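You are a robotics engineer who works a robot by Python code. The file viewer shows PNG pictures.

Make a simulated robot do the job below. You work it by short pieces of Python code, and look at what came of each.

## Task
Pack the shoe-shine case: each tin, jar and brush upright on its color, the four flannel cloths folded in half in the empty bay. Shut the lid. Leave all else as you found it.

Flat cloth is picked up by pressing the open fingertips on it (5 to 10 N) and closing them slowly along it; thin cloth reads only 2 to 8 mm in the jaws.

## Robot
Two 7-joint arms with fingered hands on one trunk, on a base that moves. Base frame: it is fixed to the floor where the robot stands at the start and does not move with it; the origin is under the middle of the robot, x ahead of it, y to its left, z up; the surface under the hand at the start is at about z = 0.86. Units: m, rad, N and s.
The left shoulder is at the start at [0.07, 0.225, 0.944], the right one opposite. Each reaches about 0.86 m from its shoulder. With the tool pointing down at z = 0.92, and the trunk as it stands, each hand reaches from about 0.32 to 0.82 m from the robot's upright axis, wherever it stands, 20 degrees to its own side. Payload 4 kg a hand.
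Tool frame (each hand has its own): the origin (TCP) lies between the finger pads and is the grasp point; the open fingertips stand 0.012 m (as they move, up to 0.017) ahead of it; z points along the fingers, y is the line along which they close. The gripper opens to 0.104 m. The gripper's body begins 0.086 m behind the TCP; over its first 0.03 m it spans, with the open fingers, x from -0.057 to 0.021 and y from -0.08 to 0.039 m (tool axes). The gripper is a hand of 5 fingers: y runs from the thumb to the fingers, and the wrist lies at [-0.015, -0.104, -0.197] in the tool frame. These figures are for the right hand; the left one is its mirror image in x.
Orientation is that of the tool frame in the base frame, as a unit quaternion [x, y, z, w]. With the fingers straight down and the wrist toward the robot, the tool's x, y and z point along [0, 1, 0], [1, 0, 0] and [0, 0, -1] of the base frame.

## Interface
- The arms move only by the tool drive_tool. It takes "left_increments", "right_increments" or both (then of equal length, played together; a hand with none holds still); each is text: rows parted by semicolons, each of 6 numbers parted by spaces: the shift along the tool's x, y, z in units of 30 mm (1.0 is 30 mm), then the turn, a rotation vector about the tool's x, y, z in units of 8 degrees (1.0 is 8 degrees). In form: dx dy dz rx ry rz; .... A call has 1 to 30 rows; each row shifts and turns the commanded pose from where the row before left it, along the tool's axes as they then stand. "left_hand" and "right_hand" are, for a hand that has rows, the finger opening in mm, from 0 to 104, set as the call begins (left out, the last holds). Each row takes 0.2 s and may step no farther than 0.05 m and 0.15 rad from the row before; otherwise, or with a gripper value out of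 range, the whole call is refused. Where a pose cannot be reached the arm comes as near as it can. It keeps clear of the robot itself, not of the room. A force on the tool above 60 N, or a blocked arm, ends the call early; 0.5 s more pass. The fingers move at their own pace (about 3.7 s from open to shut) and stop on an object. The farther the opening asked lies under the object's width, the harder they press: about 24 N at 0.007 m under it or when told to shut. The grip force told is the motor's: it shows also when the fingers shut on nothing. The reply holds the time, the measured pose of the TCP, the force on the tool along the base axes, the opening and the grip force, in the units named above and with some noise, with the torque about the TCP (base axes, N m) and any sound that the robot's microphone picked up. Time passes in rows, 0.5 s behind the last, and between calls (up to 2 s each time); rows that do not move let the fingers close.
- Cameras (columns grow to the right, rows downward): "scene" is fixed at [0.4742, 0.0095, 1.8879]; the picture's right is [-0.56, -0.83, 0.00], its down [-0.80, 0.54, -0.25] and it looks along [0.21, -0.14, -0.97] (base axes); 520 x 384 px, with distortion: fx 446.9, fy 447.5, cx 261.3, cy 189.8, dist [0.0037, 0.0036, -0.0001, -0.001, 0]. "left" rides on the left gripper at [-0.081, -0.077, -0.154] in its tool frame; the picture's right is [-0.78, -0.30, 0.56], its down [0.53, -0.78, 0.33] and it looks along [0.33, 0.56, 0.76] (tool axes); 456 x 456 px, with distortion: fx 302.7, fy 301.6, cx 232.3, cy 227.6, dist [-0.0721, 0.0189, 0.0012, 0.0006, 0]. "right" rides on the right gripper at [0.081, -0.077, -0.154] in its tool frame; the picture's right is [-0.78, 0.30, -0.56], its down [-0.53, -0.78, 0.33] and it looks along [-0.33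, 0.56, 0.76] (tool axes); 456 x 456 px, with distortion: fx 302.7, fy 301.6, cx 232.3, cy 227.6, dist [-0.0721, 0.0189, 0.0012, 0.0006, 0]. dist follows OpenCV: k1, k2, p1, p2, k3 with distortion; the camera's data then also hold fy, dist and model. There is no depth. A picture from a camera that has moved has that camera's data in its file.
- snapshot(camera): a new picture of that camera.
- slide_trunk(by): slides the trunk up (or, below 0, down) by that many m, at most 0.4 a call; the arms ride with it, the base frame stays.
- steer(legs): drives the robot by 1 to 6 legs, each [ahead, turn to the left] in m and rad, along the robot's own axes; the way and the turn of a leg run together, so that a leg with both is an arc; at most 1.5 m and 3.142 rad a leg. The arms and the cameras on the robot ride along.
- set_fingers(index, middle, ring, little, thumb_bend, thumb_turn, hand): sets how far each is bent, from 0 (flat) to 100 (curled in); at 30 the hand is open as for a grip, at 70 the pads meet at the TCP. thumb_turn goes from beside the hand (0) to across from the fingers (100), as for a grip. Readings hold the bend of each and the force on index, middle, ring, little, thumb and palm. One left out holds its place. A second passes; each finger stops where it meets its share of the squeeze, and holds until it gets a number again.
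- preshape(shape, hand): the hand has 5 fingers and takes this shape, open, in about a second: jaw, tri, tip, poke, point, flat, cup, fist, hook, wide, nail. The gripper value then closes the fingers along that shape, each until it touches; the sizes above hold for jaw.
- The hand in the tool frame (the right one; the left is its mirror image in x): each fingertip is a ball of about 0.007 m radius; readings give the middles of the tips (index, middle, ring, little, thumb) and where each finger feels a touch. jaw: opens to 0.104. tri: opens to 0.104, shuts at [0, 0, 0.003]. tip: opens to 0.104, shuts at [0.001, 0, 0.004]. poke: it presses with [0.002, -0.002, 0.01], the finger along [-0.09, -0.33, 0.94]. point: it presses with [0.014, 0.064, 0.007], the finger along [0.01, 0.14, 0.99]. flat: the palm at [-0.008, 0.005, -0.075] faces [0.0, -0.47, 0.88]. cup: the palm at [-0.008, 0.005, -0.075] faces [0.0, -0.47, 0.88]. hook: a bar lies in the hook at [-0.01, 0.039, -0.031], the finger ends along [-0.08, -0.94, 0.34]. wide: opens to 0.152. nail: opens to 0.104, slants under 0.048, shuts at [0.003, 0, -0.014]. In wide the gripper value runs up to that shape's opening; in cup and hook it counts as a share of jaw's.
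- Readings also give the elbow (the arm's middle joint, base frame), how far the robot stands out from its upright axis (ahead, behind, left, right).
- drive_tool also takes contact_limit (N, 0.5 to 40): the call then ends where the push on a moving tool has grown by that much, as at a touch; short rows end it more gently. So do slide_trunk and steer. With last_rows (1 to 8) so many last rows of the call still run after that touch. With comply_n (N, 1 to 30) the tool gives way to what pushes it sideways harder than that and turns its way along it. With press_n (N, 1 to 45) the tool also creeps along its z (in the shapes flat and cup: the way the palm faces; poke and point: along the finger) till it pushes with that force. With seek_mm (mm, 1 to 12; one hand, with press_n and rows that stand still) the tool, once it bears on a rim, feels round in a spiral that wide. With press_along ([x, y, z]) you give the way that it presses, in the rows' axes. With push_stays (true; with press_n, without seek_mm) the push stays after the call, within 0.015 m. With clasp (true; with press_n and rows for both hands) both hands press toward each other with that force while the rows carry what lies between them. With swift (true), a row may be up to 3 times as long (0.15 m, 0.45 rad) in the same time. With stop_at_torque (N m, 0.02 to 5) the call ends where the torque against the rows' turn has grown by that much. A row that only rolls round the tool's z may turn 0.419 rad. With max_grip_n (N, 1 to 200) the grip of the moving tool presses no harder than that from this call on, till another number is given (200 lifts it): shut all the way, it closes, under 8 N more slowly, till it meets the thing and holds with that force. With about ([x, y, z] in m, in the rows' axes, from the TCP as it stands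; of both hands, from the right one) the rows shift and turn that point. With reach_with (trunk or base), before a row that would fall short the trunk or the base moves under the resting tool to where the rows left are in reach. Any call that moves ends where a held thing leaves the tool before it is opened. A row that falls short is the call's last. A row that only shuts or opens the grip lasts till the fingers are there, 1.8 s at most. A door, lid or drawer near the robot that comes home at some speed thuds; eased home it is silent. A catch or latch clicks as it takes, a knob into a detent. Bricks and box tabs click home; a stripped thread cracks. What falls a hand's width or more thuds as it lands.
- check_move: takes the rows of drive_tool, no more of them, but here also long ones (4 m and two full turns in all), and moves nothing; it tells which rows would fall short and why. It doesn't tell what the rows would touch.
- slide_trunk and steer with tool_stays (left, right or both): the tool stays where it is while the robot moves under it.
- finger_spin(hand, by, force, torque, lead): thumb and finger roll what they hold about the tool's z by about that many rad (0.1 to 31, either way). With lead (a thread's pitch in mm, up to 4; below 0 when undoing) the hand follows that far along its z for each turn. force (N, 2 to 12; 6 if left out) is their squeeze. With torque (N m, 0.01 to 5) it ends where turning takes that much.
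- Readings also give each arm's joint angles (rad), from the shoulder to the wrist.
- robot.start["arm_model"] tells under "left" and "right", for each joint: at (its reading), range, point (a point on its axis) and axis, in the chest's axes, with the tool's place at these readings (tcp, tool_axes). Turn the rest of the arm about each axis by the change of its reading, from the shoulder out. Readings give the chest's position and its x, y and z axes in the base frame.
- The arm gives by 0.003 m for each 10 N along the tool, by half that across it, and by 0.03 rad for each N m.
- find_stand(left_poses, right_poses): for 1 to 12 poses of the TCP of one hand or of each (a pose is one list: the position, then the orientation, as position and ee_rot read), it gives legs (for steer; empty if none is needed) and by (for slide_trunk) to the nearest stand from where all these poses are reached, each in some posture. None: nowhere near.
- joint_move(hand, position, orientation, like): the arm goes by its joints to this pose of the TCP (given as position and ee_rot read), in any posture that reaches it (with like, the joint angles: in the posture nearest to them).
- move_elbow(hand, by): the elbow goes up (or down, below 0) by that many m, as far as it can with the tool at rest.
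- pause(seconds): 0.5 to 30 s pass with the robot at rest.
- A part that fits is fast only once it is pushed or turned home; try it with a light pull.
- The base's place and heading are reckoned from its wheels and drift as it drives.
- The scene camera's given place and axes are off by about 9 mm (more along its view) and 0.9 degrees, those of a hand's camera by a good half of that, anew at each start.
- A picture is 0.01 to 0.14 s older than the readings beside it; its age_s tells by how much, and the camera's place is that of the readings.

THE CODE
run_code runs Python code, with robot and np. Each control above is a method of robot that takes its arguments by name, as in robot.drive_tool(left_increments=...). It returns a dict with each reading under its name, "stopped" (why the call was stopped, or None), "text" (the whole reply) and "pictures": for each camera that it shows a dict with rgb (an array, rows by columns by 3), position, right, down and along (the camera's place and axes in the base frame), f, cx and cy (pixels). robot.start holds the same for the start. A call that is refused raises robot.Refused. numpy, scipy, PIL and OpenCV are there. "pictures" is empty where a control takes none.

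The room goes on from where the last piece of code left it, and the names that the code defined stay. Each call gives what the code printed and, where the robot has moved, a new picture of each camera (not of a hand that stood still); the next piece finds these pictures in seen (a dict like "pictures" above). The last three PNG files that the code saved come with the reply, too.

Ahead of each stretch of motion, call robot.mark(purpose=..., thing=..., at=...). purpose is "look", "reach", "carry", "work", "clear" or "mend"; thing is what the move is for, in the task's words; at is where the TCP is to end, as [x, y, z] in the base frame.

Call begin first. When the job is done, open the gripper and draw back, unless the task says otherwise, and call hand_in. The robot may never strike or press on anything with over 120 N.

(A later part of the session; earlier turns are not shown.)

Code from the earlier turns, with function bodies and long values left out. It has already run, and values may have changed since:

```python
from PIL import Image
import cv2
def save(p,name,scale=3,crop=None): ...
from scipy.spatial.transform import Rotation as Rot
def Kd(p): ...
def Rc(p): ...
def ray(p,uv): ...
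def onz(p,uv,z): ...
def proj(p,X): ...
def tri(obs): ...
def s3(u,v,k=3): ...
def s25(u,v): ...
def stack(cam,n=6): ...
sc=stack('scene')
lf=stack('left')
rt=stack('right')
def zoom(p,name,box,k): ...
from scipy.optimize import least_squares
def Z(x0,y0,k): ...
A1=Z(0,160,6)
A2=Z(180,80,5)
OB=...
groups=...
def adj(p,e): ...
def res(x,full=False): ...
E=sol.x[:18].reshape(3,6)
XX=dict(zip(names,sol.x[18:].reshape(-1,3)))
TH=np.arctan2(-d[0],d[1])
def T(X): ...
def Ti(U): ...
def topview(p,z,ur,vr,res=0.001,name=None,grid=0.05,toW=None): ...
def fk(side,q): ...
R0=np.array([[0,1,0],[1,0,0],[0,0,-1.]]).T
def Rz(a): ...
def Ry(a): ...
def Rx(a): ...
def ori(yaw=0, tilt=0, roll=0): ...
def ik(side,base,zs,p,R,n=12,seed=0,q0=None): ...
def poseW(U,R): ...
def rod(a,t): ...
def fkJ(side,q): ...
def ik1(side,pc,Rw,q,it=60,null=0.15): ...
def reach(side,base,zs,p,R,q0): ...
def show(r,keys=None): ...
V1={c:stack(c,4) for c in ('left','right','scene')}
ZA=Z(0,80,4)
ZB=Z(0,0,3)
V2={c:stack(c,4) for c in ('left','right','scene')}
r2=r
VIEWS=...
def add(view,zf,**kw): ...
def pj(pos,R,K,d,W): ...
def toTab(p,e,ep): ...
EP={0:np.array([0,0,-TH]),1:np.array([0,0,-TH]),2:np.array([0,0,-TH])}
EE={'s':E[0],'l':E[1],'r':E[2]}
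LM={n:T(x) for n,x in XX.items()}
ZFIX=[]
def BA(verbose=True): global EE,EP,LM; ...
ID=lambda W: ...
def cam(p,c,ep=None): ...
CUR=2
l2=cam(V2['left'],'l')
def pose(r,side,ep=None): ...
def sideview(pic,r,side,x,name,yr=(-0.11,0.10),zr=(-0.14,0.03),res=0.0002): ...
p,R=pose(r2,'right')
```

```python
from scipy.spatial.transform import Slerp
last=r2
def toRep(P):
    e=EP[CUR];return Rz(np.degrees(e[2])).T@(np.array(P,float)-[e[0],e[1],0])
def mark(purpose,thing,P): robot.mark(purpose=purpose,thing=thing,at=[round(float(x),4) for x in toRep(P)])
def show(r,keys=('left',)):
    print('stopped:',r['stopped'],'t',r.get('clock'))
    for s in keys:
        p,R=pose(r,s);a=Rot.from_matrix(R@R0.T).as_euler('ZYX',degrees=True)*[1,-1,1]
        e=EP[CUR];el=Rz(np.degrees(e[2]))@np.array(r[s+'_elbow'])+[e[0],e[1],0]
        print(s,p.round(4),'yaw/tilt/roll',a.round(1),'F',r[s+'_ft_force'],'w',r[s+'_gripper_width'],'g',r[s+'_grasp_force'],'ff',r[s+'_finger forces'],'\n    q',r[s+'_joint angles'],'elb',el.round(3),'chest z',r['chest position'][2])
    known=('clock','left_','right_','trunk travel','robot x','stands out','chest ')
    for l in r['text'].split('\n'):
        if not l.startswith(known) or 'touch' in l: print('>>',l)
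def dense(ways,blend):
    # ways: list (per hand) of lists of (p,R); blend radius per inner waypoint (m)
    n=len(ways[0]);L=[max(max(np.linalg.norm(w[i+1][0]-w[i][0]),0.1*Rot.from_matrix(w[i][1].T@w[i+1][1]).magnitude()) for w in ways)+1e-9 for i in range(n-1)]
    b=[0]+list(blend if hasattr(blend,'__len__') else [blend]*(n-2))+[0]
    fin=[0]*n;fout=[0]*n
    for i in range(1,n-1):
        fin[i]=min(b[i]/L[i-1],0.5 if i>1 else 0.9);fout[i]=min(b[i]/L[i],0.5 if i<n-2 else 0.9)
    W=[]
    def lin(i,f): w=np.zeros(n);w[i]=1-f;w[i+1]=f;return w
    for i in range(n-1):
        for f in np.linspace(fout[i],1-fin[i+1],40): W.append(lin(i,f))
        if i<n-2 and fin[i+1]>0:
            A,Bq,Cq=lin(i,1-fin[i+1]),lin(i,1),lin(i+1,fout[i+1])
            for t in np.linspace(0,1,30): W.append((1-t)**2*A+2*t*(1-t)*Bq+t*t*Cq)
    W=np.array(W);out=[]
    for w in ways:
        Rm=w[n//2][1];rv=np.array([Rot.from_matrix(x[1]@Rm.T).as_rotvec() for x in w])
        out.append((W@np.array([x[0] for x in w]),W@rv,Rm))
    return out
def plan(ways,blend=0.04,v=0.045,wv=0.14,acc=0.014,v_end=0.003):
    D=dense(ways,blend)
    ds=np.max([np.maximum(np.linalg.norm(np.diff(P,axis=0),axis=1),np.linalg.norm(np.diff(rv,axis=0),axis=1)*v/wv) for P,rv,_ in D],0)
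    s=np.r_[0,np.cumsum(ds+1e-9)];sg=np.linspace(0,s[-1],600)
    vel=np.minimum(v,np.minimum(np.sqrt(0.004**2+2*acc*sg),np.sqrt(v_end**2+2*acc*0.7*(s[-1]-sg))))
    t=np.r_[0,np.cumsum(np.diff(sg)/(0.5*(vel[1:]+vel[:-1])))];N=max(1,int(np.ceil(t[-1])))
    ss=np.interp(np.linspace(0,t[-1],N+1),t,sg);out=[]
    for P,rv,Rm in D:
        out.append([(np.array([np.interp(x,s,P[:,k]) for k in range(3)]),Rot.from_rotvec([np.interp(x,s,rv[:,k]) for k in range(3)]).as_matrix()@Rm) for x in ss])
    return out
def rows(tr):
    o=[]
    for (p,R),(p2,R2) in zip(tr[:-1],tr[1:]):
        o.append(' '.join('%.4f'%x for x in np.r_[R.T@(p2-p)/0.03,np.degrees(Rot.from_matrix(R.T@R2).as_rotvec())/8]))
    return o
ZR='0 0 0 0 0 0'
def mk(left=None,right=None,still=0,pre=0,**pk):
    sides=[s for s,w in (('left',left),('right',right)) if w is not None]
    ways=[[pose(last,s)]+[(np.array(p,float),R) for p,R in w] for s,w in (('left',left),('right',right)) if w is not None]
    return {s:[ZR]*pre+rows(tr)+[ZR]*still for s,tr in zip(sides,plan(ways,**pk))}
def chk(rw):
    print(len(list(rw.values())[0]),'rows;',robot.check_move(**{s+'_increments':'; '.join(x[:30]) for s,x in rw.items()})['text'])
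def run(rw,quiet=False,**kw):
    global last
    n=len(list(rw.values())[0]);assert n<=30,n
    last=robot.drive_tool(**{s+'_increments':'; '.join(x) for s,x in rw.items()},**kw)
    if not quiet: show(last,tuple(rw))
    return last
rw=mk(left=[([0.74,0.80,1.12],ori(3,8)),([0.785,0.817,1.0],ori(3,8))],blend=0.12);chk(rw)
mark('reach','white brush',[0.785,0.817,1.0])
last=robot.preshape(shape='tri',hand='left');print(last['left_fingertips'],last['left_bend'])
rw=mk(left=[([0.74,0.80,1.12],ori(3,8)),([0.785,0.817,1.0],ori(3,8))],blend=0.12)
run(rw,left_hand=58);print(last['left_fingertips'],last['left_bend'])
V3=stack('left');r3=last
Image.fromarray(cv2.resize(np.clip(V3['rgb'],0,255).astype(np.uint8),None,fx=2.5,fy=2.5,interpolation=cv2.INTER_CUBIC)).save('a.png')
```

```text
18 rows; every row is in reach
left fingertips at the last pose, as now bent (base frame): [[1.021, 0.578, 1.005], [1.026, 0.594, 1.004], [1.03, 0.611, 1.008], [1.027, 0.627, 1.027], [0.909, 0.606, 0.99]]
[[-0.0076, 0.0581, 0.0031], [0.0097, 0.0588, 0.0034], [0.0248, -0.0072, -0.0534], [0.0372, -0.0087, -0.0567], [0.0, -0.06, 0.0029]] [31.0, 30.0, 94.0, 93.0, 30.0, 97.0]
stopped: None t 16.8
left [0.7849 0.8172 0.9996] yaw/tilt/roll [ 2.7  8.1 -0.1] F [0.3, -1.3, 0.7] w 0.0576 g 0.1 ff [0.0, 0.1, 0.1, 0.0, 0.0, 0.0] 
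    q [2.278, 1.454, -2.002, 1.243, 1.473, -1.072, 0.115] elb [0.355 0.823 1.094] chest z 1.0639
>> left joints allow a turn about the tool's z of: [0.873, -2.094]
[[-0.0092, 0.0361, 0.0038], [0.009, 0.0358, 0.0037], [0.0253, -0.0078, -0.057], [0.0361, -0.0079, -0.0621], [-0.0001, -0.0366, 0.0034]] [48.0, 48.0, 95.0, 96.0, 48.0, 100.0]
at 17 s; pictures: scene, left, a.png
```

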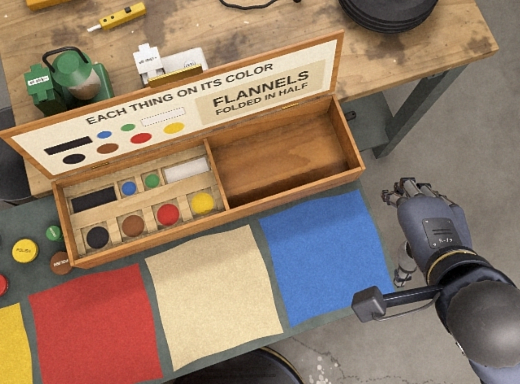

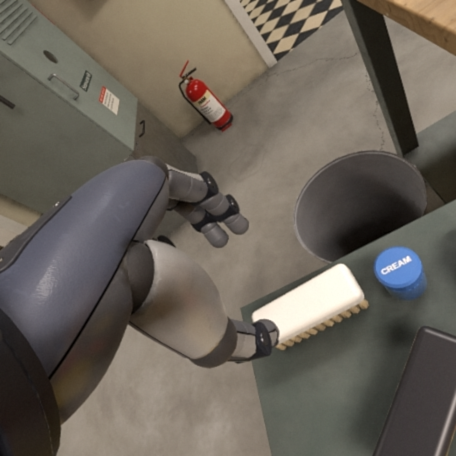

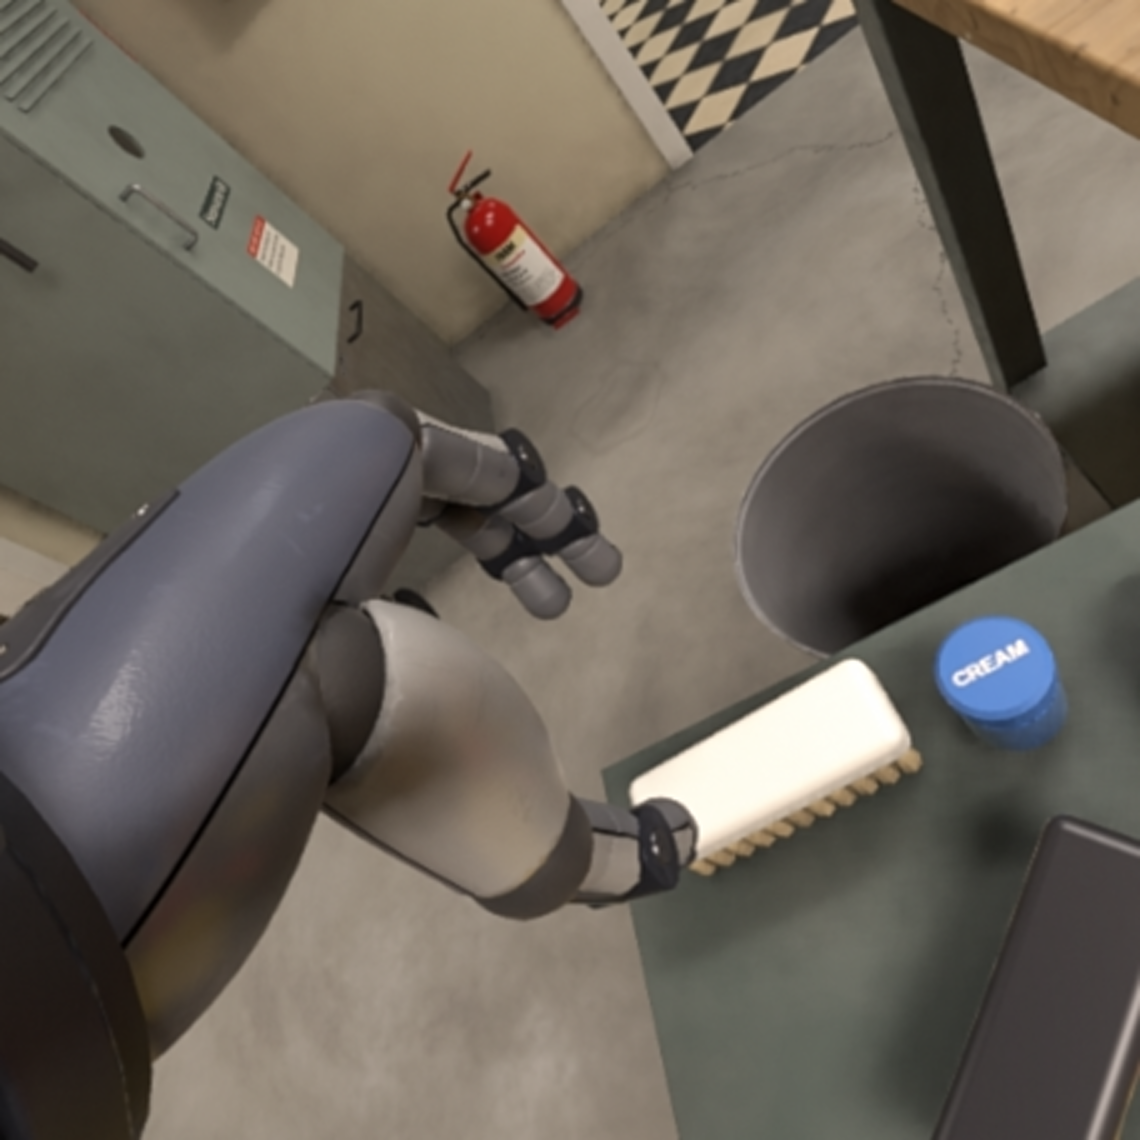

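```python
l3=cam(V3,'l');print(l3['position'])
a=topview(l2,0.90,(0.64,0.86),(0.68,0.90),0.0003,'a.png',0.01,ID)
b=topview(l3,0.90,(0.64,0.86),(0.68,0.90),0.0003,'b.png',0.01,ID)
Image.fromarray(np.hstack([np.array(Image.open('a.png')),np.array(Image.open('b.png'))])).save('c.png')
zoom(V3,'b.png',(226,230,456,400),6)
print(tri([(l2,Z(150,300,7)(357,622)),(l3,s25(996,667))]))
print(tri([(l2,Z(150,300,7)(78,768)),(l3,s25(603,770))]))
p,R=pose(r3,'left');print(proj(l3,np.array(r3['left_fingertips'])@R.T+p)*2.5+.75)
```

```text
[0.6916 0.7358 1.1443]
(array([0.7938, 0.7336, 0.9021]), [0.002, 0.002])
(array([0.8432, 0.902 , 0.8618]), [0.0017, 0.0017])
[[594.2467 575.2   ]
 [543.6611 609.7962]
 [357.4313 740.9641]
 [301.3927 761.2398]
 [658.3439 847.0373]]
at 17 s; pictures: a.png, c.png, b.png
```

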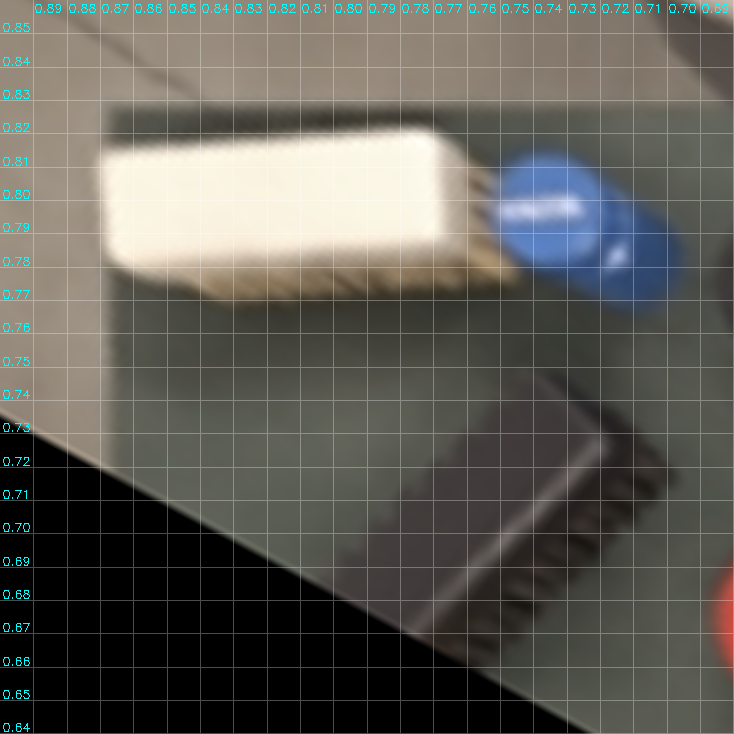

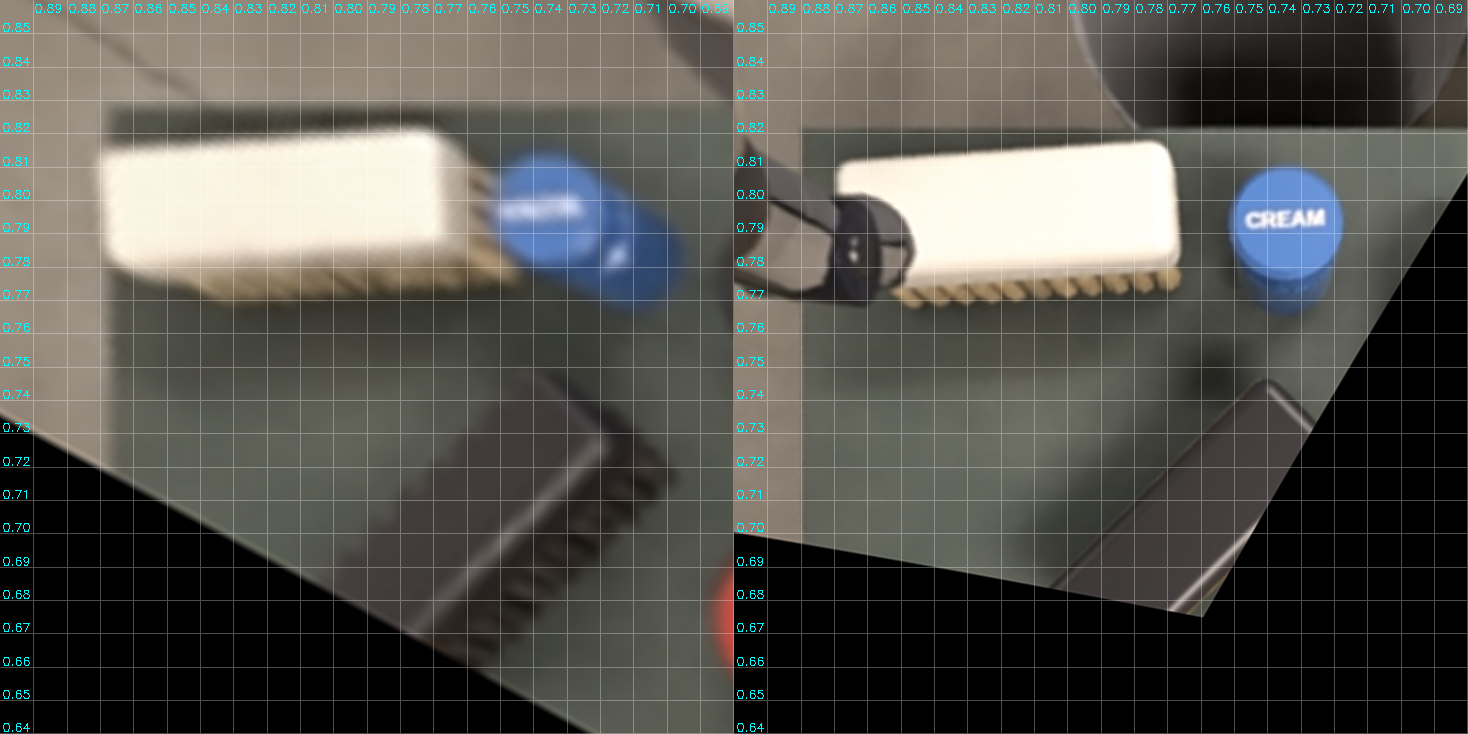

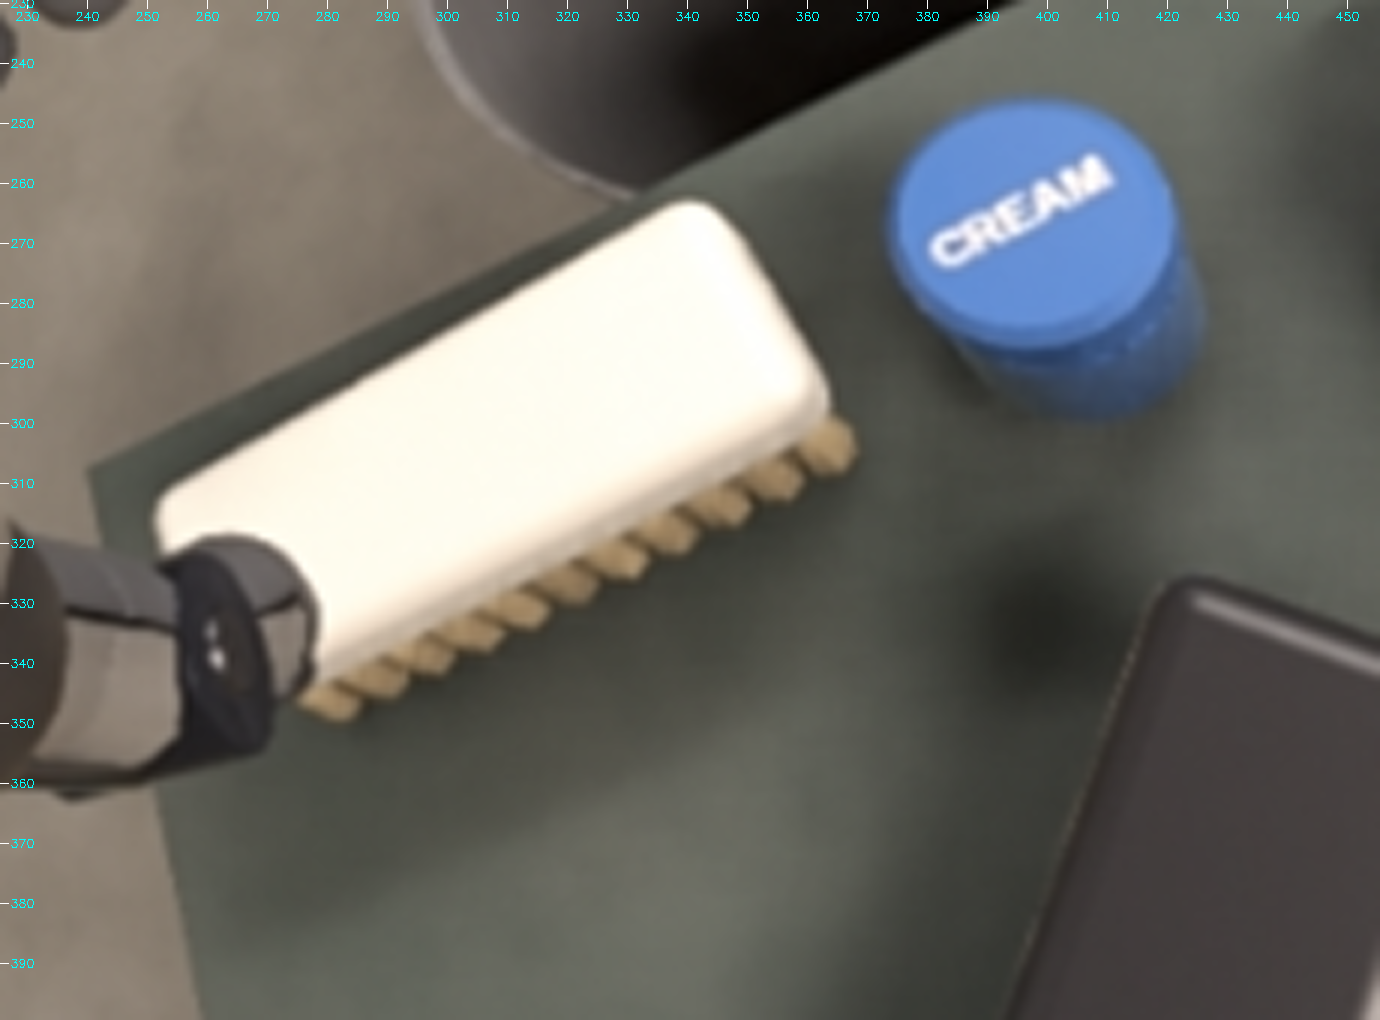

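```python
def zoom2(p,box,k,pts=None,rad=None):
    zoom(p,'tmp.png',box,k);im=np.array(Image.open('tmp.png'))
    if pts is not None:
        for i,(u,v) in enumerate(pts):
            c=(int((u-box[0]+.5)*k),int((v-box[1]+.5)*k));cv2.drawMarker(im,c,(255,0,0),0,10,1)
            if rad is not None: cv2.circle(im,c,int(rad[i]*k),(255,0,0),1)
    return im
def tipsview(pic,r,side,box,k):
    p,R=pose(r,side);c=cam(pic,side[0]);W=np.array(r[side+'_fingertips'])@R.T+p
    return zoom2(pic,box,k,proj(c,W),0.007*302/((W-c['position'])@c['along']))
Image.fromarray(np.hstack([tipsview(V3,r3,'left',(190,185,260,255),10),tipsview(V3,r3,'left',(220,305,290,375),10)])).save('a.png')
Image.fromarray(np.hstack([tipsview(V2['left'],r2,'left',(170,170,240,240),10),tipsview(V2['right'],r2,'right',(230,180,300,250),10)])).save('b.png')
Image.fromarray(np.hstack([tipsview(V2['left'],r2,'left',(240,335,310,405),10),tipsview(V2['right'],r2,'right',(165,345,235,415),10)])).save('c.png')
```

```text
at 17 s; pictures: b.png, tmp.png, c.png
```

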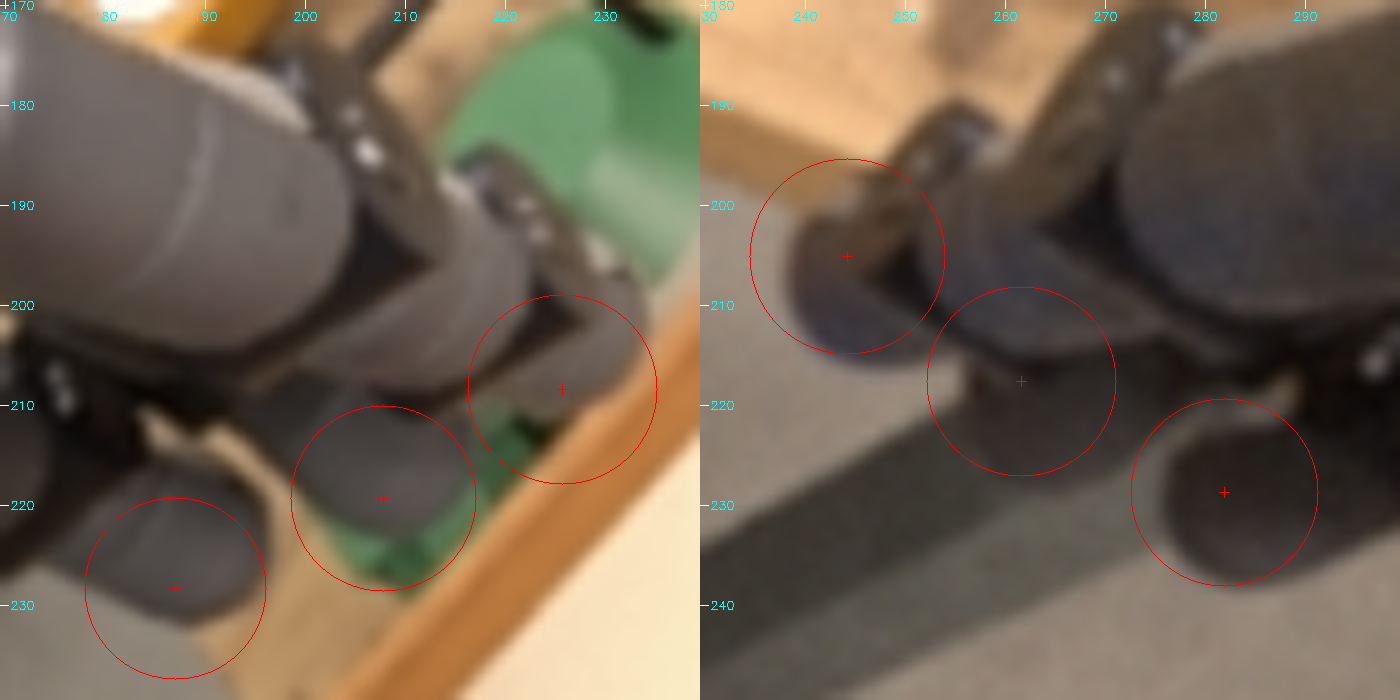

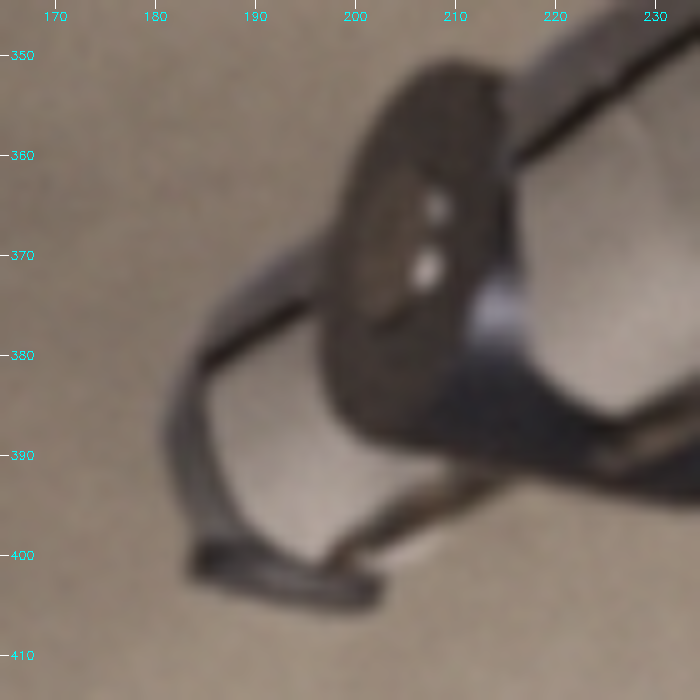

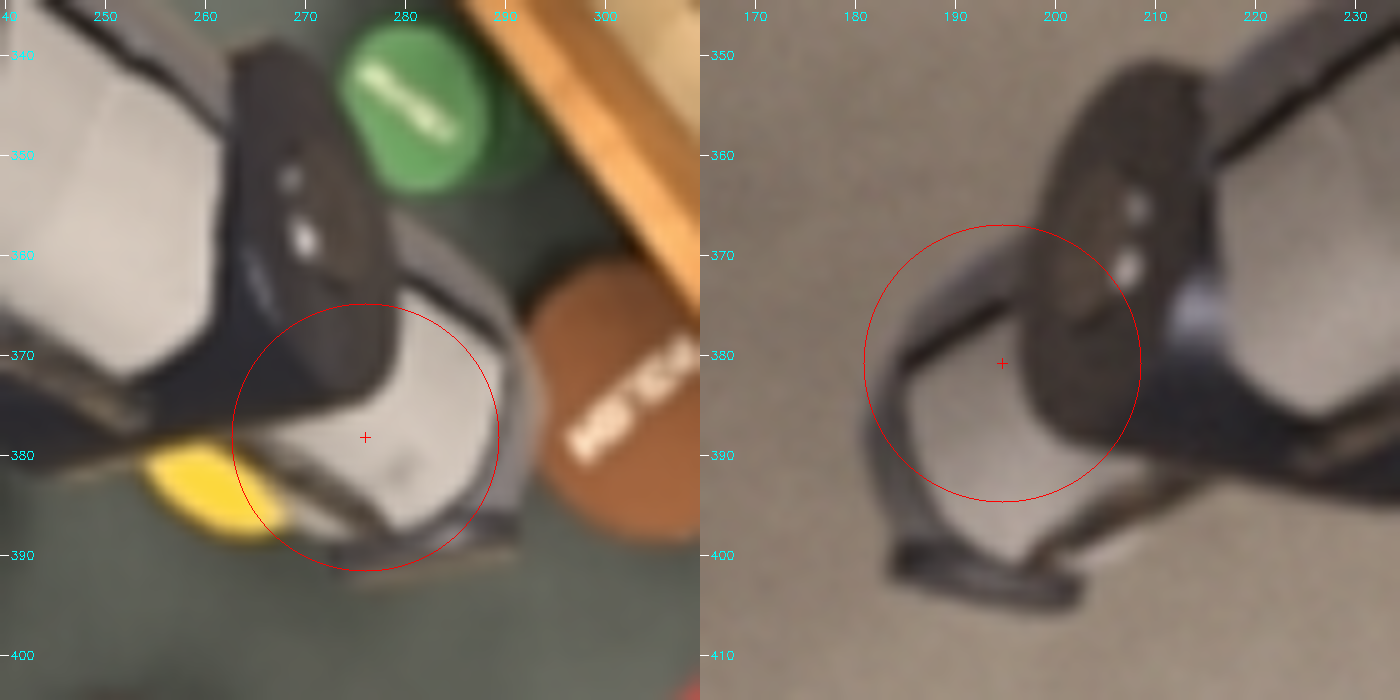

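View /workdir/runs/start0/a.png

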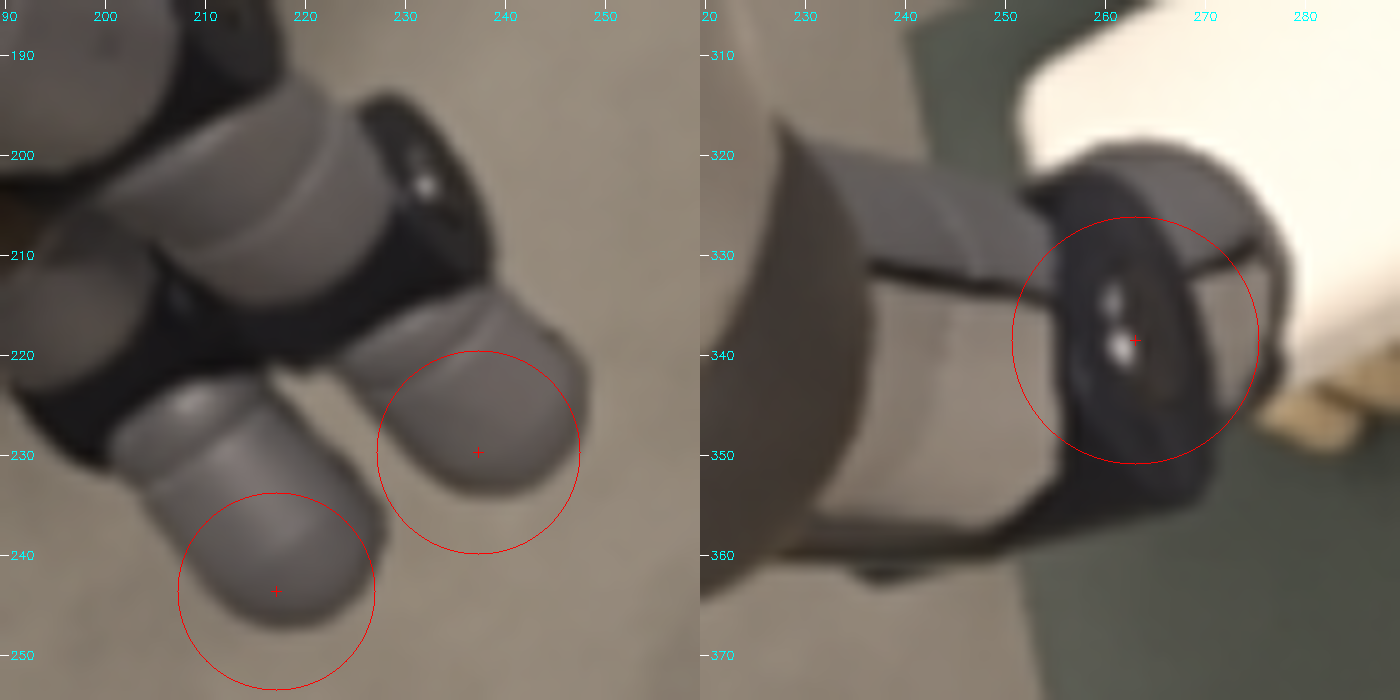

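```python
TIPOBS=[]
def addtip(view,r,side,i,uv):
    W=Rot.from_quat(r[side+'_ee_rot']).apply(r[side+'_fingertips'][i])+r[side+'_position'];TIPOBS.append((view,W,np.array(uv)))
VIEWS['l3']=(V3,'l',2)
addtip('l3',r3,'left',0,(238.5,223.9));addtip('l3',r3,'left',1,(218.1,237.5));addtip('l3',r3,'left',4,(264.1,333))
addtip('l2',r2,'left',2,(188.1,223.5));addtip('l2',r2,'left',1,(208.7,214.3))
addtip('r2',r2,'right',2,(285,230));addtip('r2',r2,'right',1,(264.5,219.5));addtip('r2',r2,'right',0,(247.3,207.1))
add('l2',Z(150,300,7),Jbl=(357,620),tBL=(78,768));add('l3',Z(226,230,6),Jbl=(1034,214),tBL=(85,470))
groups['bot']+=['tBL','tFL']
def BA(verbose=True):
    global EE,EP,LM
    ns=[n for n in OB if len(OB[n])>=2];eps=sorted(EP)
    for n in ns:
        if n not in LM: LM[n]=tri([(toTab(VIEWS[v][0],EE[VIEWS[v][1]],EP[VIEWS[v][2]]),uv) for v,uv in OB[n].items()])[0]
    ix={n:i for i,n in enumerate(ns)};vv={}
    for v in VIEWS:
        l=[(ix[n],OB[n][v]) for n in ns if v in OB[n]]
        if l: vv[v]=(np.array([a for a,b in l]),np.array([b for a,b in l]),Kd(VIEWS[v][0]),Rc(VIEWS[v][0]))
    k=18+3*len(eps);tv=[(v,W,uv,Kd(VIEWS[v][0]),Rc(VIEWS[v][0])) for v,W,uv in TIPOBS]
    def f(x,full=False):
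        Es=dict(zip('slr',x[:18].reshape(3,6)));ep=dict(zip(eps,x[18:k].reshape(-1,3)));X=x[k:].reshape(-1,3);r=[]
        dR={c:Rot.from_rotvec(Es[c][3:]).as_matrix() for c in Es}
        for v,(ii,uv,(K,d),R) in vv.items():
            p,c,e=VIEWS[v];G=rod([0,0,1],ep[e][2]);pos=G@(p['position']+R@Es[c][:3])+[ep[e][0],ep[e][1],0]
            er=pj(pos,G@R@dR[c],K,d,X[ii])-uv;r.append(er.ravel()/(0.4 if c=='s' else 0.6))
            if full:
                print(v,'rms',np.sqrt((er**2).mean()).round(2),[(ns[i],e_.round(1)) for i,e_ in zip(ii,er) if np.abs(e_).max()>1.2])
        for v,W,uv,(K,d),R in tv:
            p,c,e=VIEWS[v];er=pj(p['position']+R@Es[c][:3],R@dR[c],K,d,W[None])[0]-uv;r.append(er/0.8)
            if full: print('tip',v,er.round(1),end='; ')
        for g,l in groups.items():
            z=X[[ix[n] for n in l if n in ix],2];r.append((z-z.mean())/0.0007)
        g=lambda n:X[ix[n]]
        r.append(np.array([g('FRt')[0]-0.65,g('FRt')[1]+0.18,g('FLt')[0]-0.65,g('BLt')[1]-g('FLt')[1],g('BRt')[1]-g('FRt')[1],g('BRt')[0]-g('BLt')[0]])/0.0007)
        r.append(np.array([(g(n)[2]-z)/s for n,z,s in ZFIX]))
        r.append(Es['s']/np.array([.005,.005,.009,.009,.009,.009]))
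        for c in 'lr': r.append(Es[c]/np.array([.004,.004,.005,.006,.006,.006]))
        r.append((ep[1]-ep[0])/np.array([.01,.01,.03]))
        return np.concatenate(r)
    x0=np.r_[EE['s'],EE['l'],EE['r'],np.concatenate([EP[e] for e in eps]),np.concatenate([LM[n] for n in ns])]
    s=least_squares(f,x0,loss='soft_l1',x_scale=0.01,max_nfev=25);x=s.x
    EE=dict(zip('slr',x[:18].reshape(3,6)));EP=dict(zip(eps,x[18:k].reshape(-1,3)));LM.update(dict(zip(ns,x[k:].reshape(-1,3))))
    if verbose: f(x,True);print();print(EE);print({e:(v[:2],round(np.degrees(v[2]),3)) for e,v in EP.items()})
BA()
for n in ['FLt','FLb','redBR','tBL','Jbl','Tr','Tk','Ty','Tb','Dk','Db','Dr','Dy','Dbl','Dg','pkBL','wBL','wBR']: print(n,LM[n])
def grid(p,z,ur,vr,res,g=0.01):
    topview(p,z,ur,vr,res,'/tmp/g.png',g,ID);return np.array(Image.open('/tmp/g.png'))
def zoom2(p,box,k,pts=None,rad=None):
    zoom(p,'/tmp/z.png',box,k);im=np.array(Image.open('/tmp/z.png'))
    if pts is not None:
        for i,(u,v) in enumerate(pts):
            c=(int((u-box[0]+.5)*k),int((v-box[1]+.5)*k));cv2.drawMarker(im,c,(255,0,0),0,10,1)
            if rad is not None: cv2.circle(im,c,int(rad[i]*k),(255,0,0),1)
    return im
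def hs(name,*ims): Image.fromarray(np.hstack(ims)).save(name)
l2=cam(V2['left'],'l');l3=cam(V3,'l')
hs('a.png',grid(l2,0.90,(0.64,0.86),(0.68,0.90),0.0003),grid(l3,0.90,(0.64,0.86),(0.68,0.90),0.0003))
show(last)
```

```text
s rms 0.21 [('FRb', array([-1.6,  0.3]))]
l rms 0.21 []
r rms 0.2 []
l1 rms 0.22 []
r1 rms 0.26 []
l2 rms 0.26 []
r2 rms 0.31 []
l3 rms 0.05 []
tip l3 [0.1 0.4]; tip l3 [0.1 0.7]; tip l3 [-0.1 -0.2]; tip l2 [-0.2 -0.4]; tip l2 [ 0.1 -0.2]; tip r2 [-0.2  0.5]; tip r2 [ 0.1 -0.2]; tip r2 [ 0.  -0.4]; 
{'s': array([ 0.001 ,  0.0015,  0.0012, -0.0071,  0.0012, -0.0139]), 'l': array([-0.0052,  0.0039,  0.0007, -0.0094, -0.    , -0.0114]), 'r': array([-0.0004,  0.0009,  0.0065, -0.0028,  0.0028,  0.0089])}
{0: (array([-0.0011,  0.0026]), np.float64(14.646)), 1: (array([ 0.0026, -0.0015]), np.float64(15.109)), 2: (array([-0.0075,  0.0071]), np.float64(13.715))}
FLt [0.6499 0.4762 0.9512]
FLb [0.6497 0.4752 0.8624]
redBR [0.6265 0.3624 0.8633]
tBL [0.8433 0.9002 0.8624]
Jbl [0.7948 0.7323 0.9024]
Tr [0.6769 0.6694 0.881 ]
Tk [0.7815 0.6718 0.8786]
Ty [0.731  0.5924 0.8802]
Tb [0.677  0.5193 0.8815]
Dk [0.7003 0.4218 0.9086]
Db [0.7008 0.3424 0.9086]
Dr [0.7003 0.2624 0.9086]
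Dy [0.7009 0.1824 0.9086]
Dbl [0.7863 0.3296 0.9086]
Dg [0.7869 0.2755 0.9086]
pkBL [0.7288 0.4506 0.9183]
wBL [0.8038 0.2436 0.9089]
wBR [0.8031 0.146  0.9086]
stopped: None t 16.8
left [0.7903 0.814  0.9996] yaw/tilt/roll [ 2.3  8.1 -0.1] F [0.3, -1.3, 0.7] w 0.0576 g 0.1 ff [0.0, 0.1, 0.1, 0.0, 0.0, 0.0] 
    q [2.278, 1.454, -2.002, 1.243, 1.473, -1.072, 0.115] elb [0.361 0.823 1.094] chest z 1.0639
>> left joints allow a turn about the tool's z of: [0.873, -2.094]
at 17 s; pictures: g.png, a.png
```

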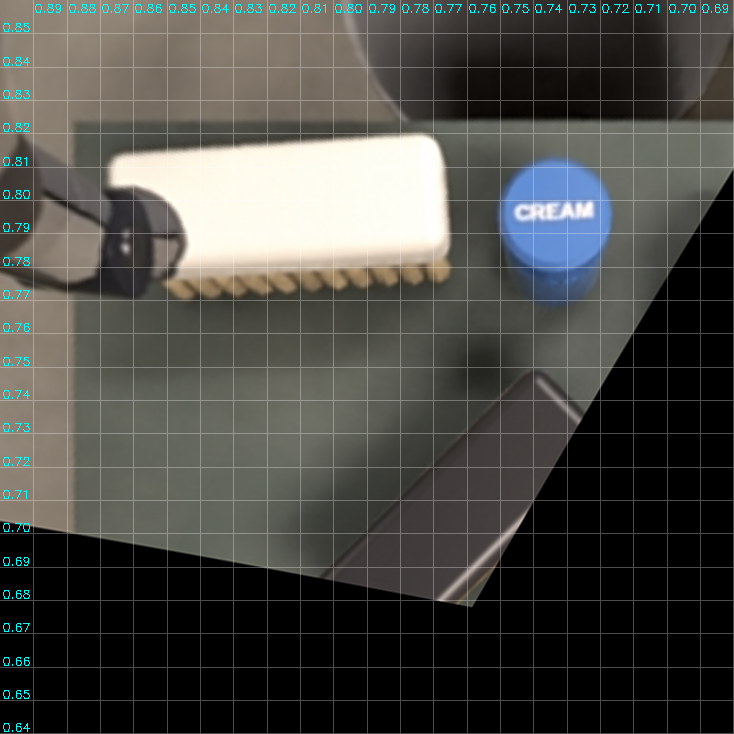

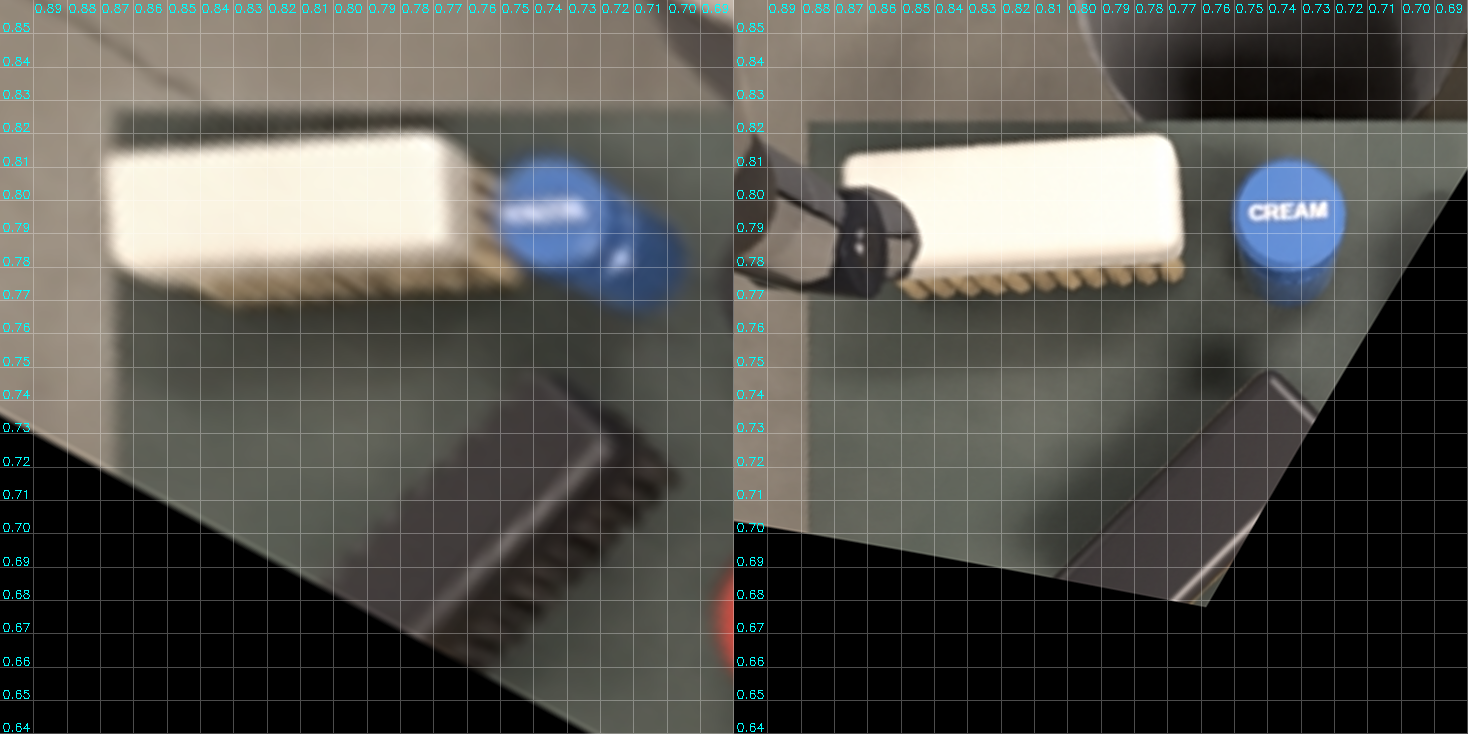

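```python
Rg=ori(3.9,6);Pg=np.array([0.7985,0.8163,0.8965])
mark('reach','white brush',Pg)
run(mk(left=[(Pg+[0,0,0.04],Rg),(Pg,Rg)],blend=0.02,v=0.03),left_hand=52)
run({'left':[ZR]},left_hand=0,max_grip_n=12);print(last['left_fingertips'],last['left_bend'])
V4=stack('left');r4=last
zoom(V4,'a.png',(150,160,400,400),5)
```

```text
stopped: None t 18.3
left [0.7985 0.8169 0.8963] yaw/tilt/roll [4.2 6.  0.2] F [0.8, -0.7, 3.0] w 0.0514 g 0.1 ff [0.0, 0.0, 0.0, 0.0, 0.0, 0.1] 
    q [2.053, 1.466, -2.063, 1.253, 1.487, -0.833, 0.19] elb [0.363 0.823 1.08 ] chest z 1.0639
>> left joints allow a turn about the tool's z of: [1.047, -2.094]
stopped: None t 20.6
left [0.7982 0.8162 0.8967] yaw/tilt/roll [4.2 6.  0.2] F [0.0, -0.3, 1.6] w 0.0317 g 11.7 ff [5.2, 5.6, 0.0, 0.0, 10.8, 0.0] 
    q [2.054, 1.468, -2.061, 1.257, 1.484, -0.836, 0.194] elb [0.363 0.823 1.08 ] chest z 1.0639
>> left_touch: [[-0.008, 0.0179, 0.0037], [0.0091, 0.0167, 0.0031], -, -, [-0.0002, -0.018, 0.0031]]
>> left joints allow a turn about the tool's z of: [1.047, -2.094]
[[-0.0086, 0.022, 0.0033], [0.0092, 0.0215, 0.004], [0.025, -0.0057, -0.064], [0.0364, -0.006, -0.0703], [-0.0003, -0.0238, 0.0036]] [58.0, 59.0, 100.0, 100.0, 57.0, 100.0]
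at 21 s; pictures: scene, left, a.png
```

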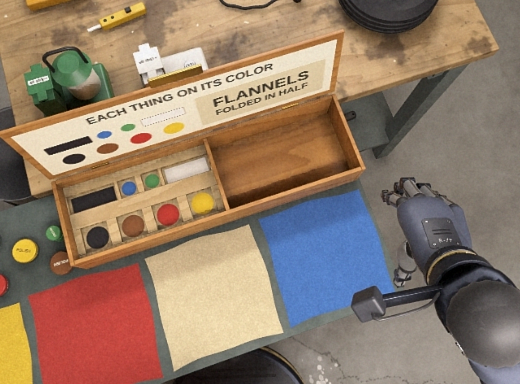

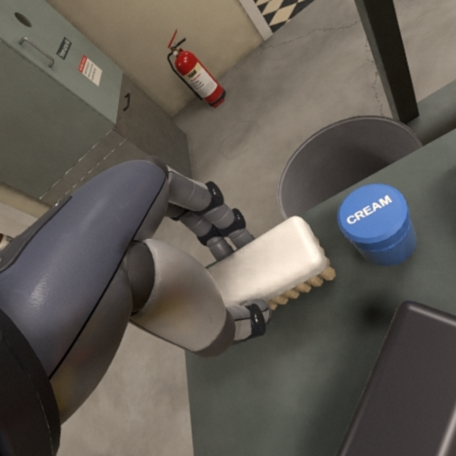

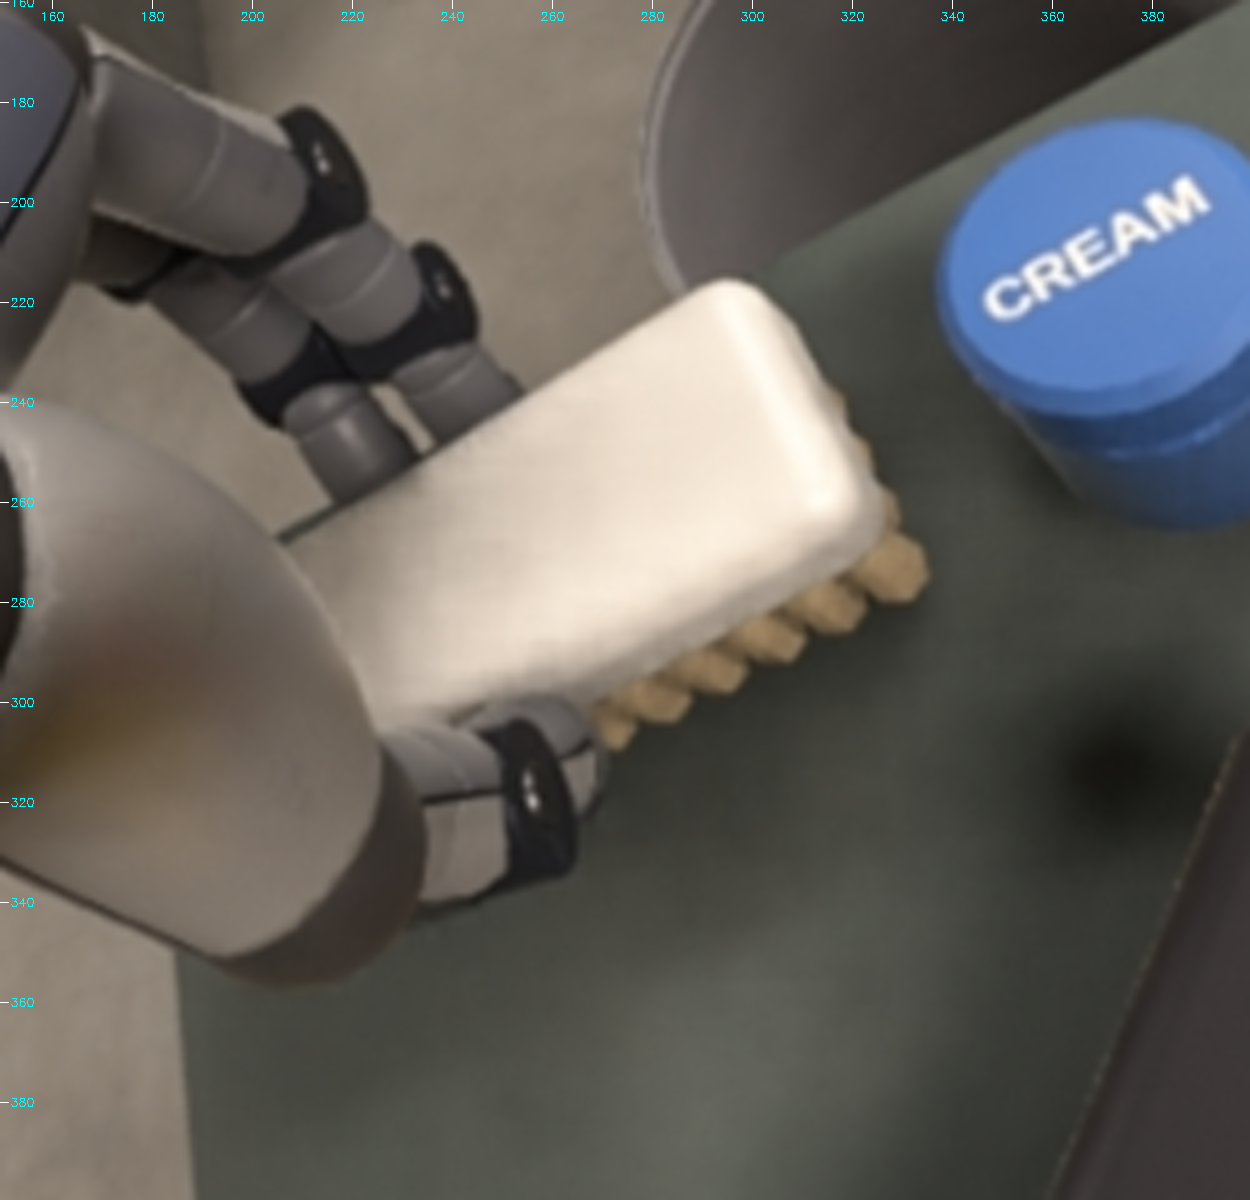

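```python
l4=cam(V4,'l');g4=grid(l4,0.90,(0.74,0.86),(0.70,0.88),0.0002)
p0,R_=pose(last,'left');Rp=ori(0,6);Ph=np.array([0.7855,0.197,0.968])
rw=mk(left=[([p0[0]-0.005,p0[1],1.03],R_),([0.745,0.50,1.04],ori(2,6)),([0.775,0.205,1.03],Rp),(Ph,Rp)],blend=[0.07,0.12,0.04]);chk(rw)
mark('carry','white brush',[0.7865,0.195,0.943])
run(rw);V5=stack('left');r5=last;S5=stack('scene');l5=cam(V5,'l')
Image.fromarray(g4).save('a.png')
zoom(V5,'b.png',(150,130,456,400),4)
hs('c.png',grid(l5,0.9186,(0.73,0.85),(0.11,0.27),0.0002),grid(l5,0.90+pose(last,'left')[0][2]-p0[2],(0.73,0.85),(0.11,0.27),0.0002))
```

```text
21 rows; every row is in reach
left fingertips at the last pose, as now bent (base frame): [[0.835, -0.017, 0.967], [0.839, 0.0, 0.967], [0.809, 0.024, 1.032], [0.811, 0.036, 1.038], [0.792, 0.002, 0.964]]
stopped: None t 25.3
left [0.7864 0.1963 0.9691] yaw/tilt/roll [-0.1  5.8 -0.4] F [0.2, -0.5, 0.5] w 0.0312 g 12.0 ff [5.6, 5.0, 0.0, 0.1, 10.7, 0.0] 
    q [1.969, 0.227, -1.958, 1.211, 1.306, -1.208, 1.358] elb [0.526 0.491 1.183] chest z 1.0635
>> left_touch: [[-0.0079, 0.0174, 0.0042], [0.0096, 0.0178, 0.0047], -, -, [-0.0011, -0.019, 0.0028]]
>> left joints allow a turn about the tool's z of: [1.745, -1.047]
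at 25 s; pictures: scene, left, b.png, g.png, c.png
```

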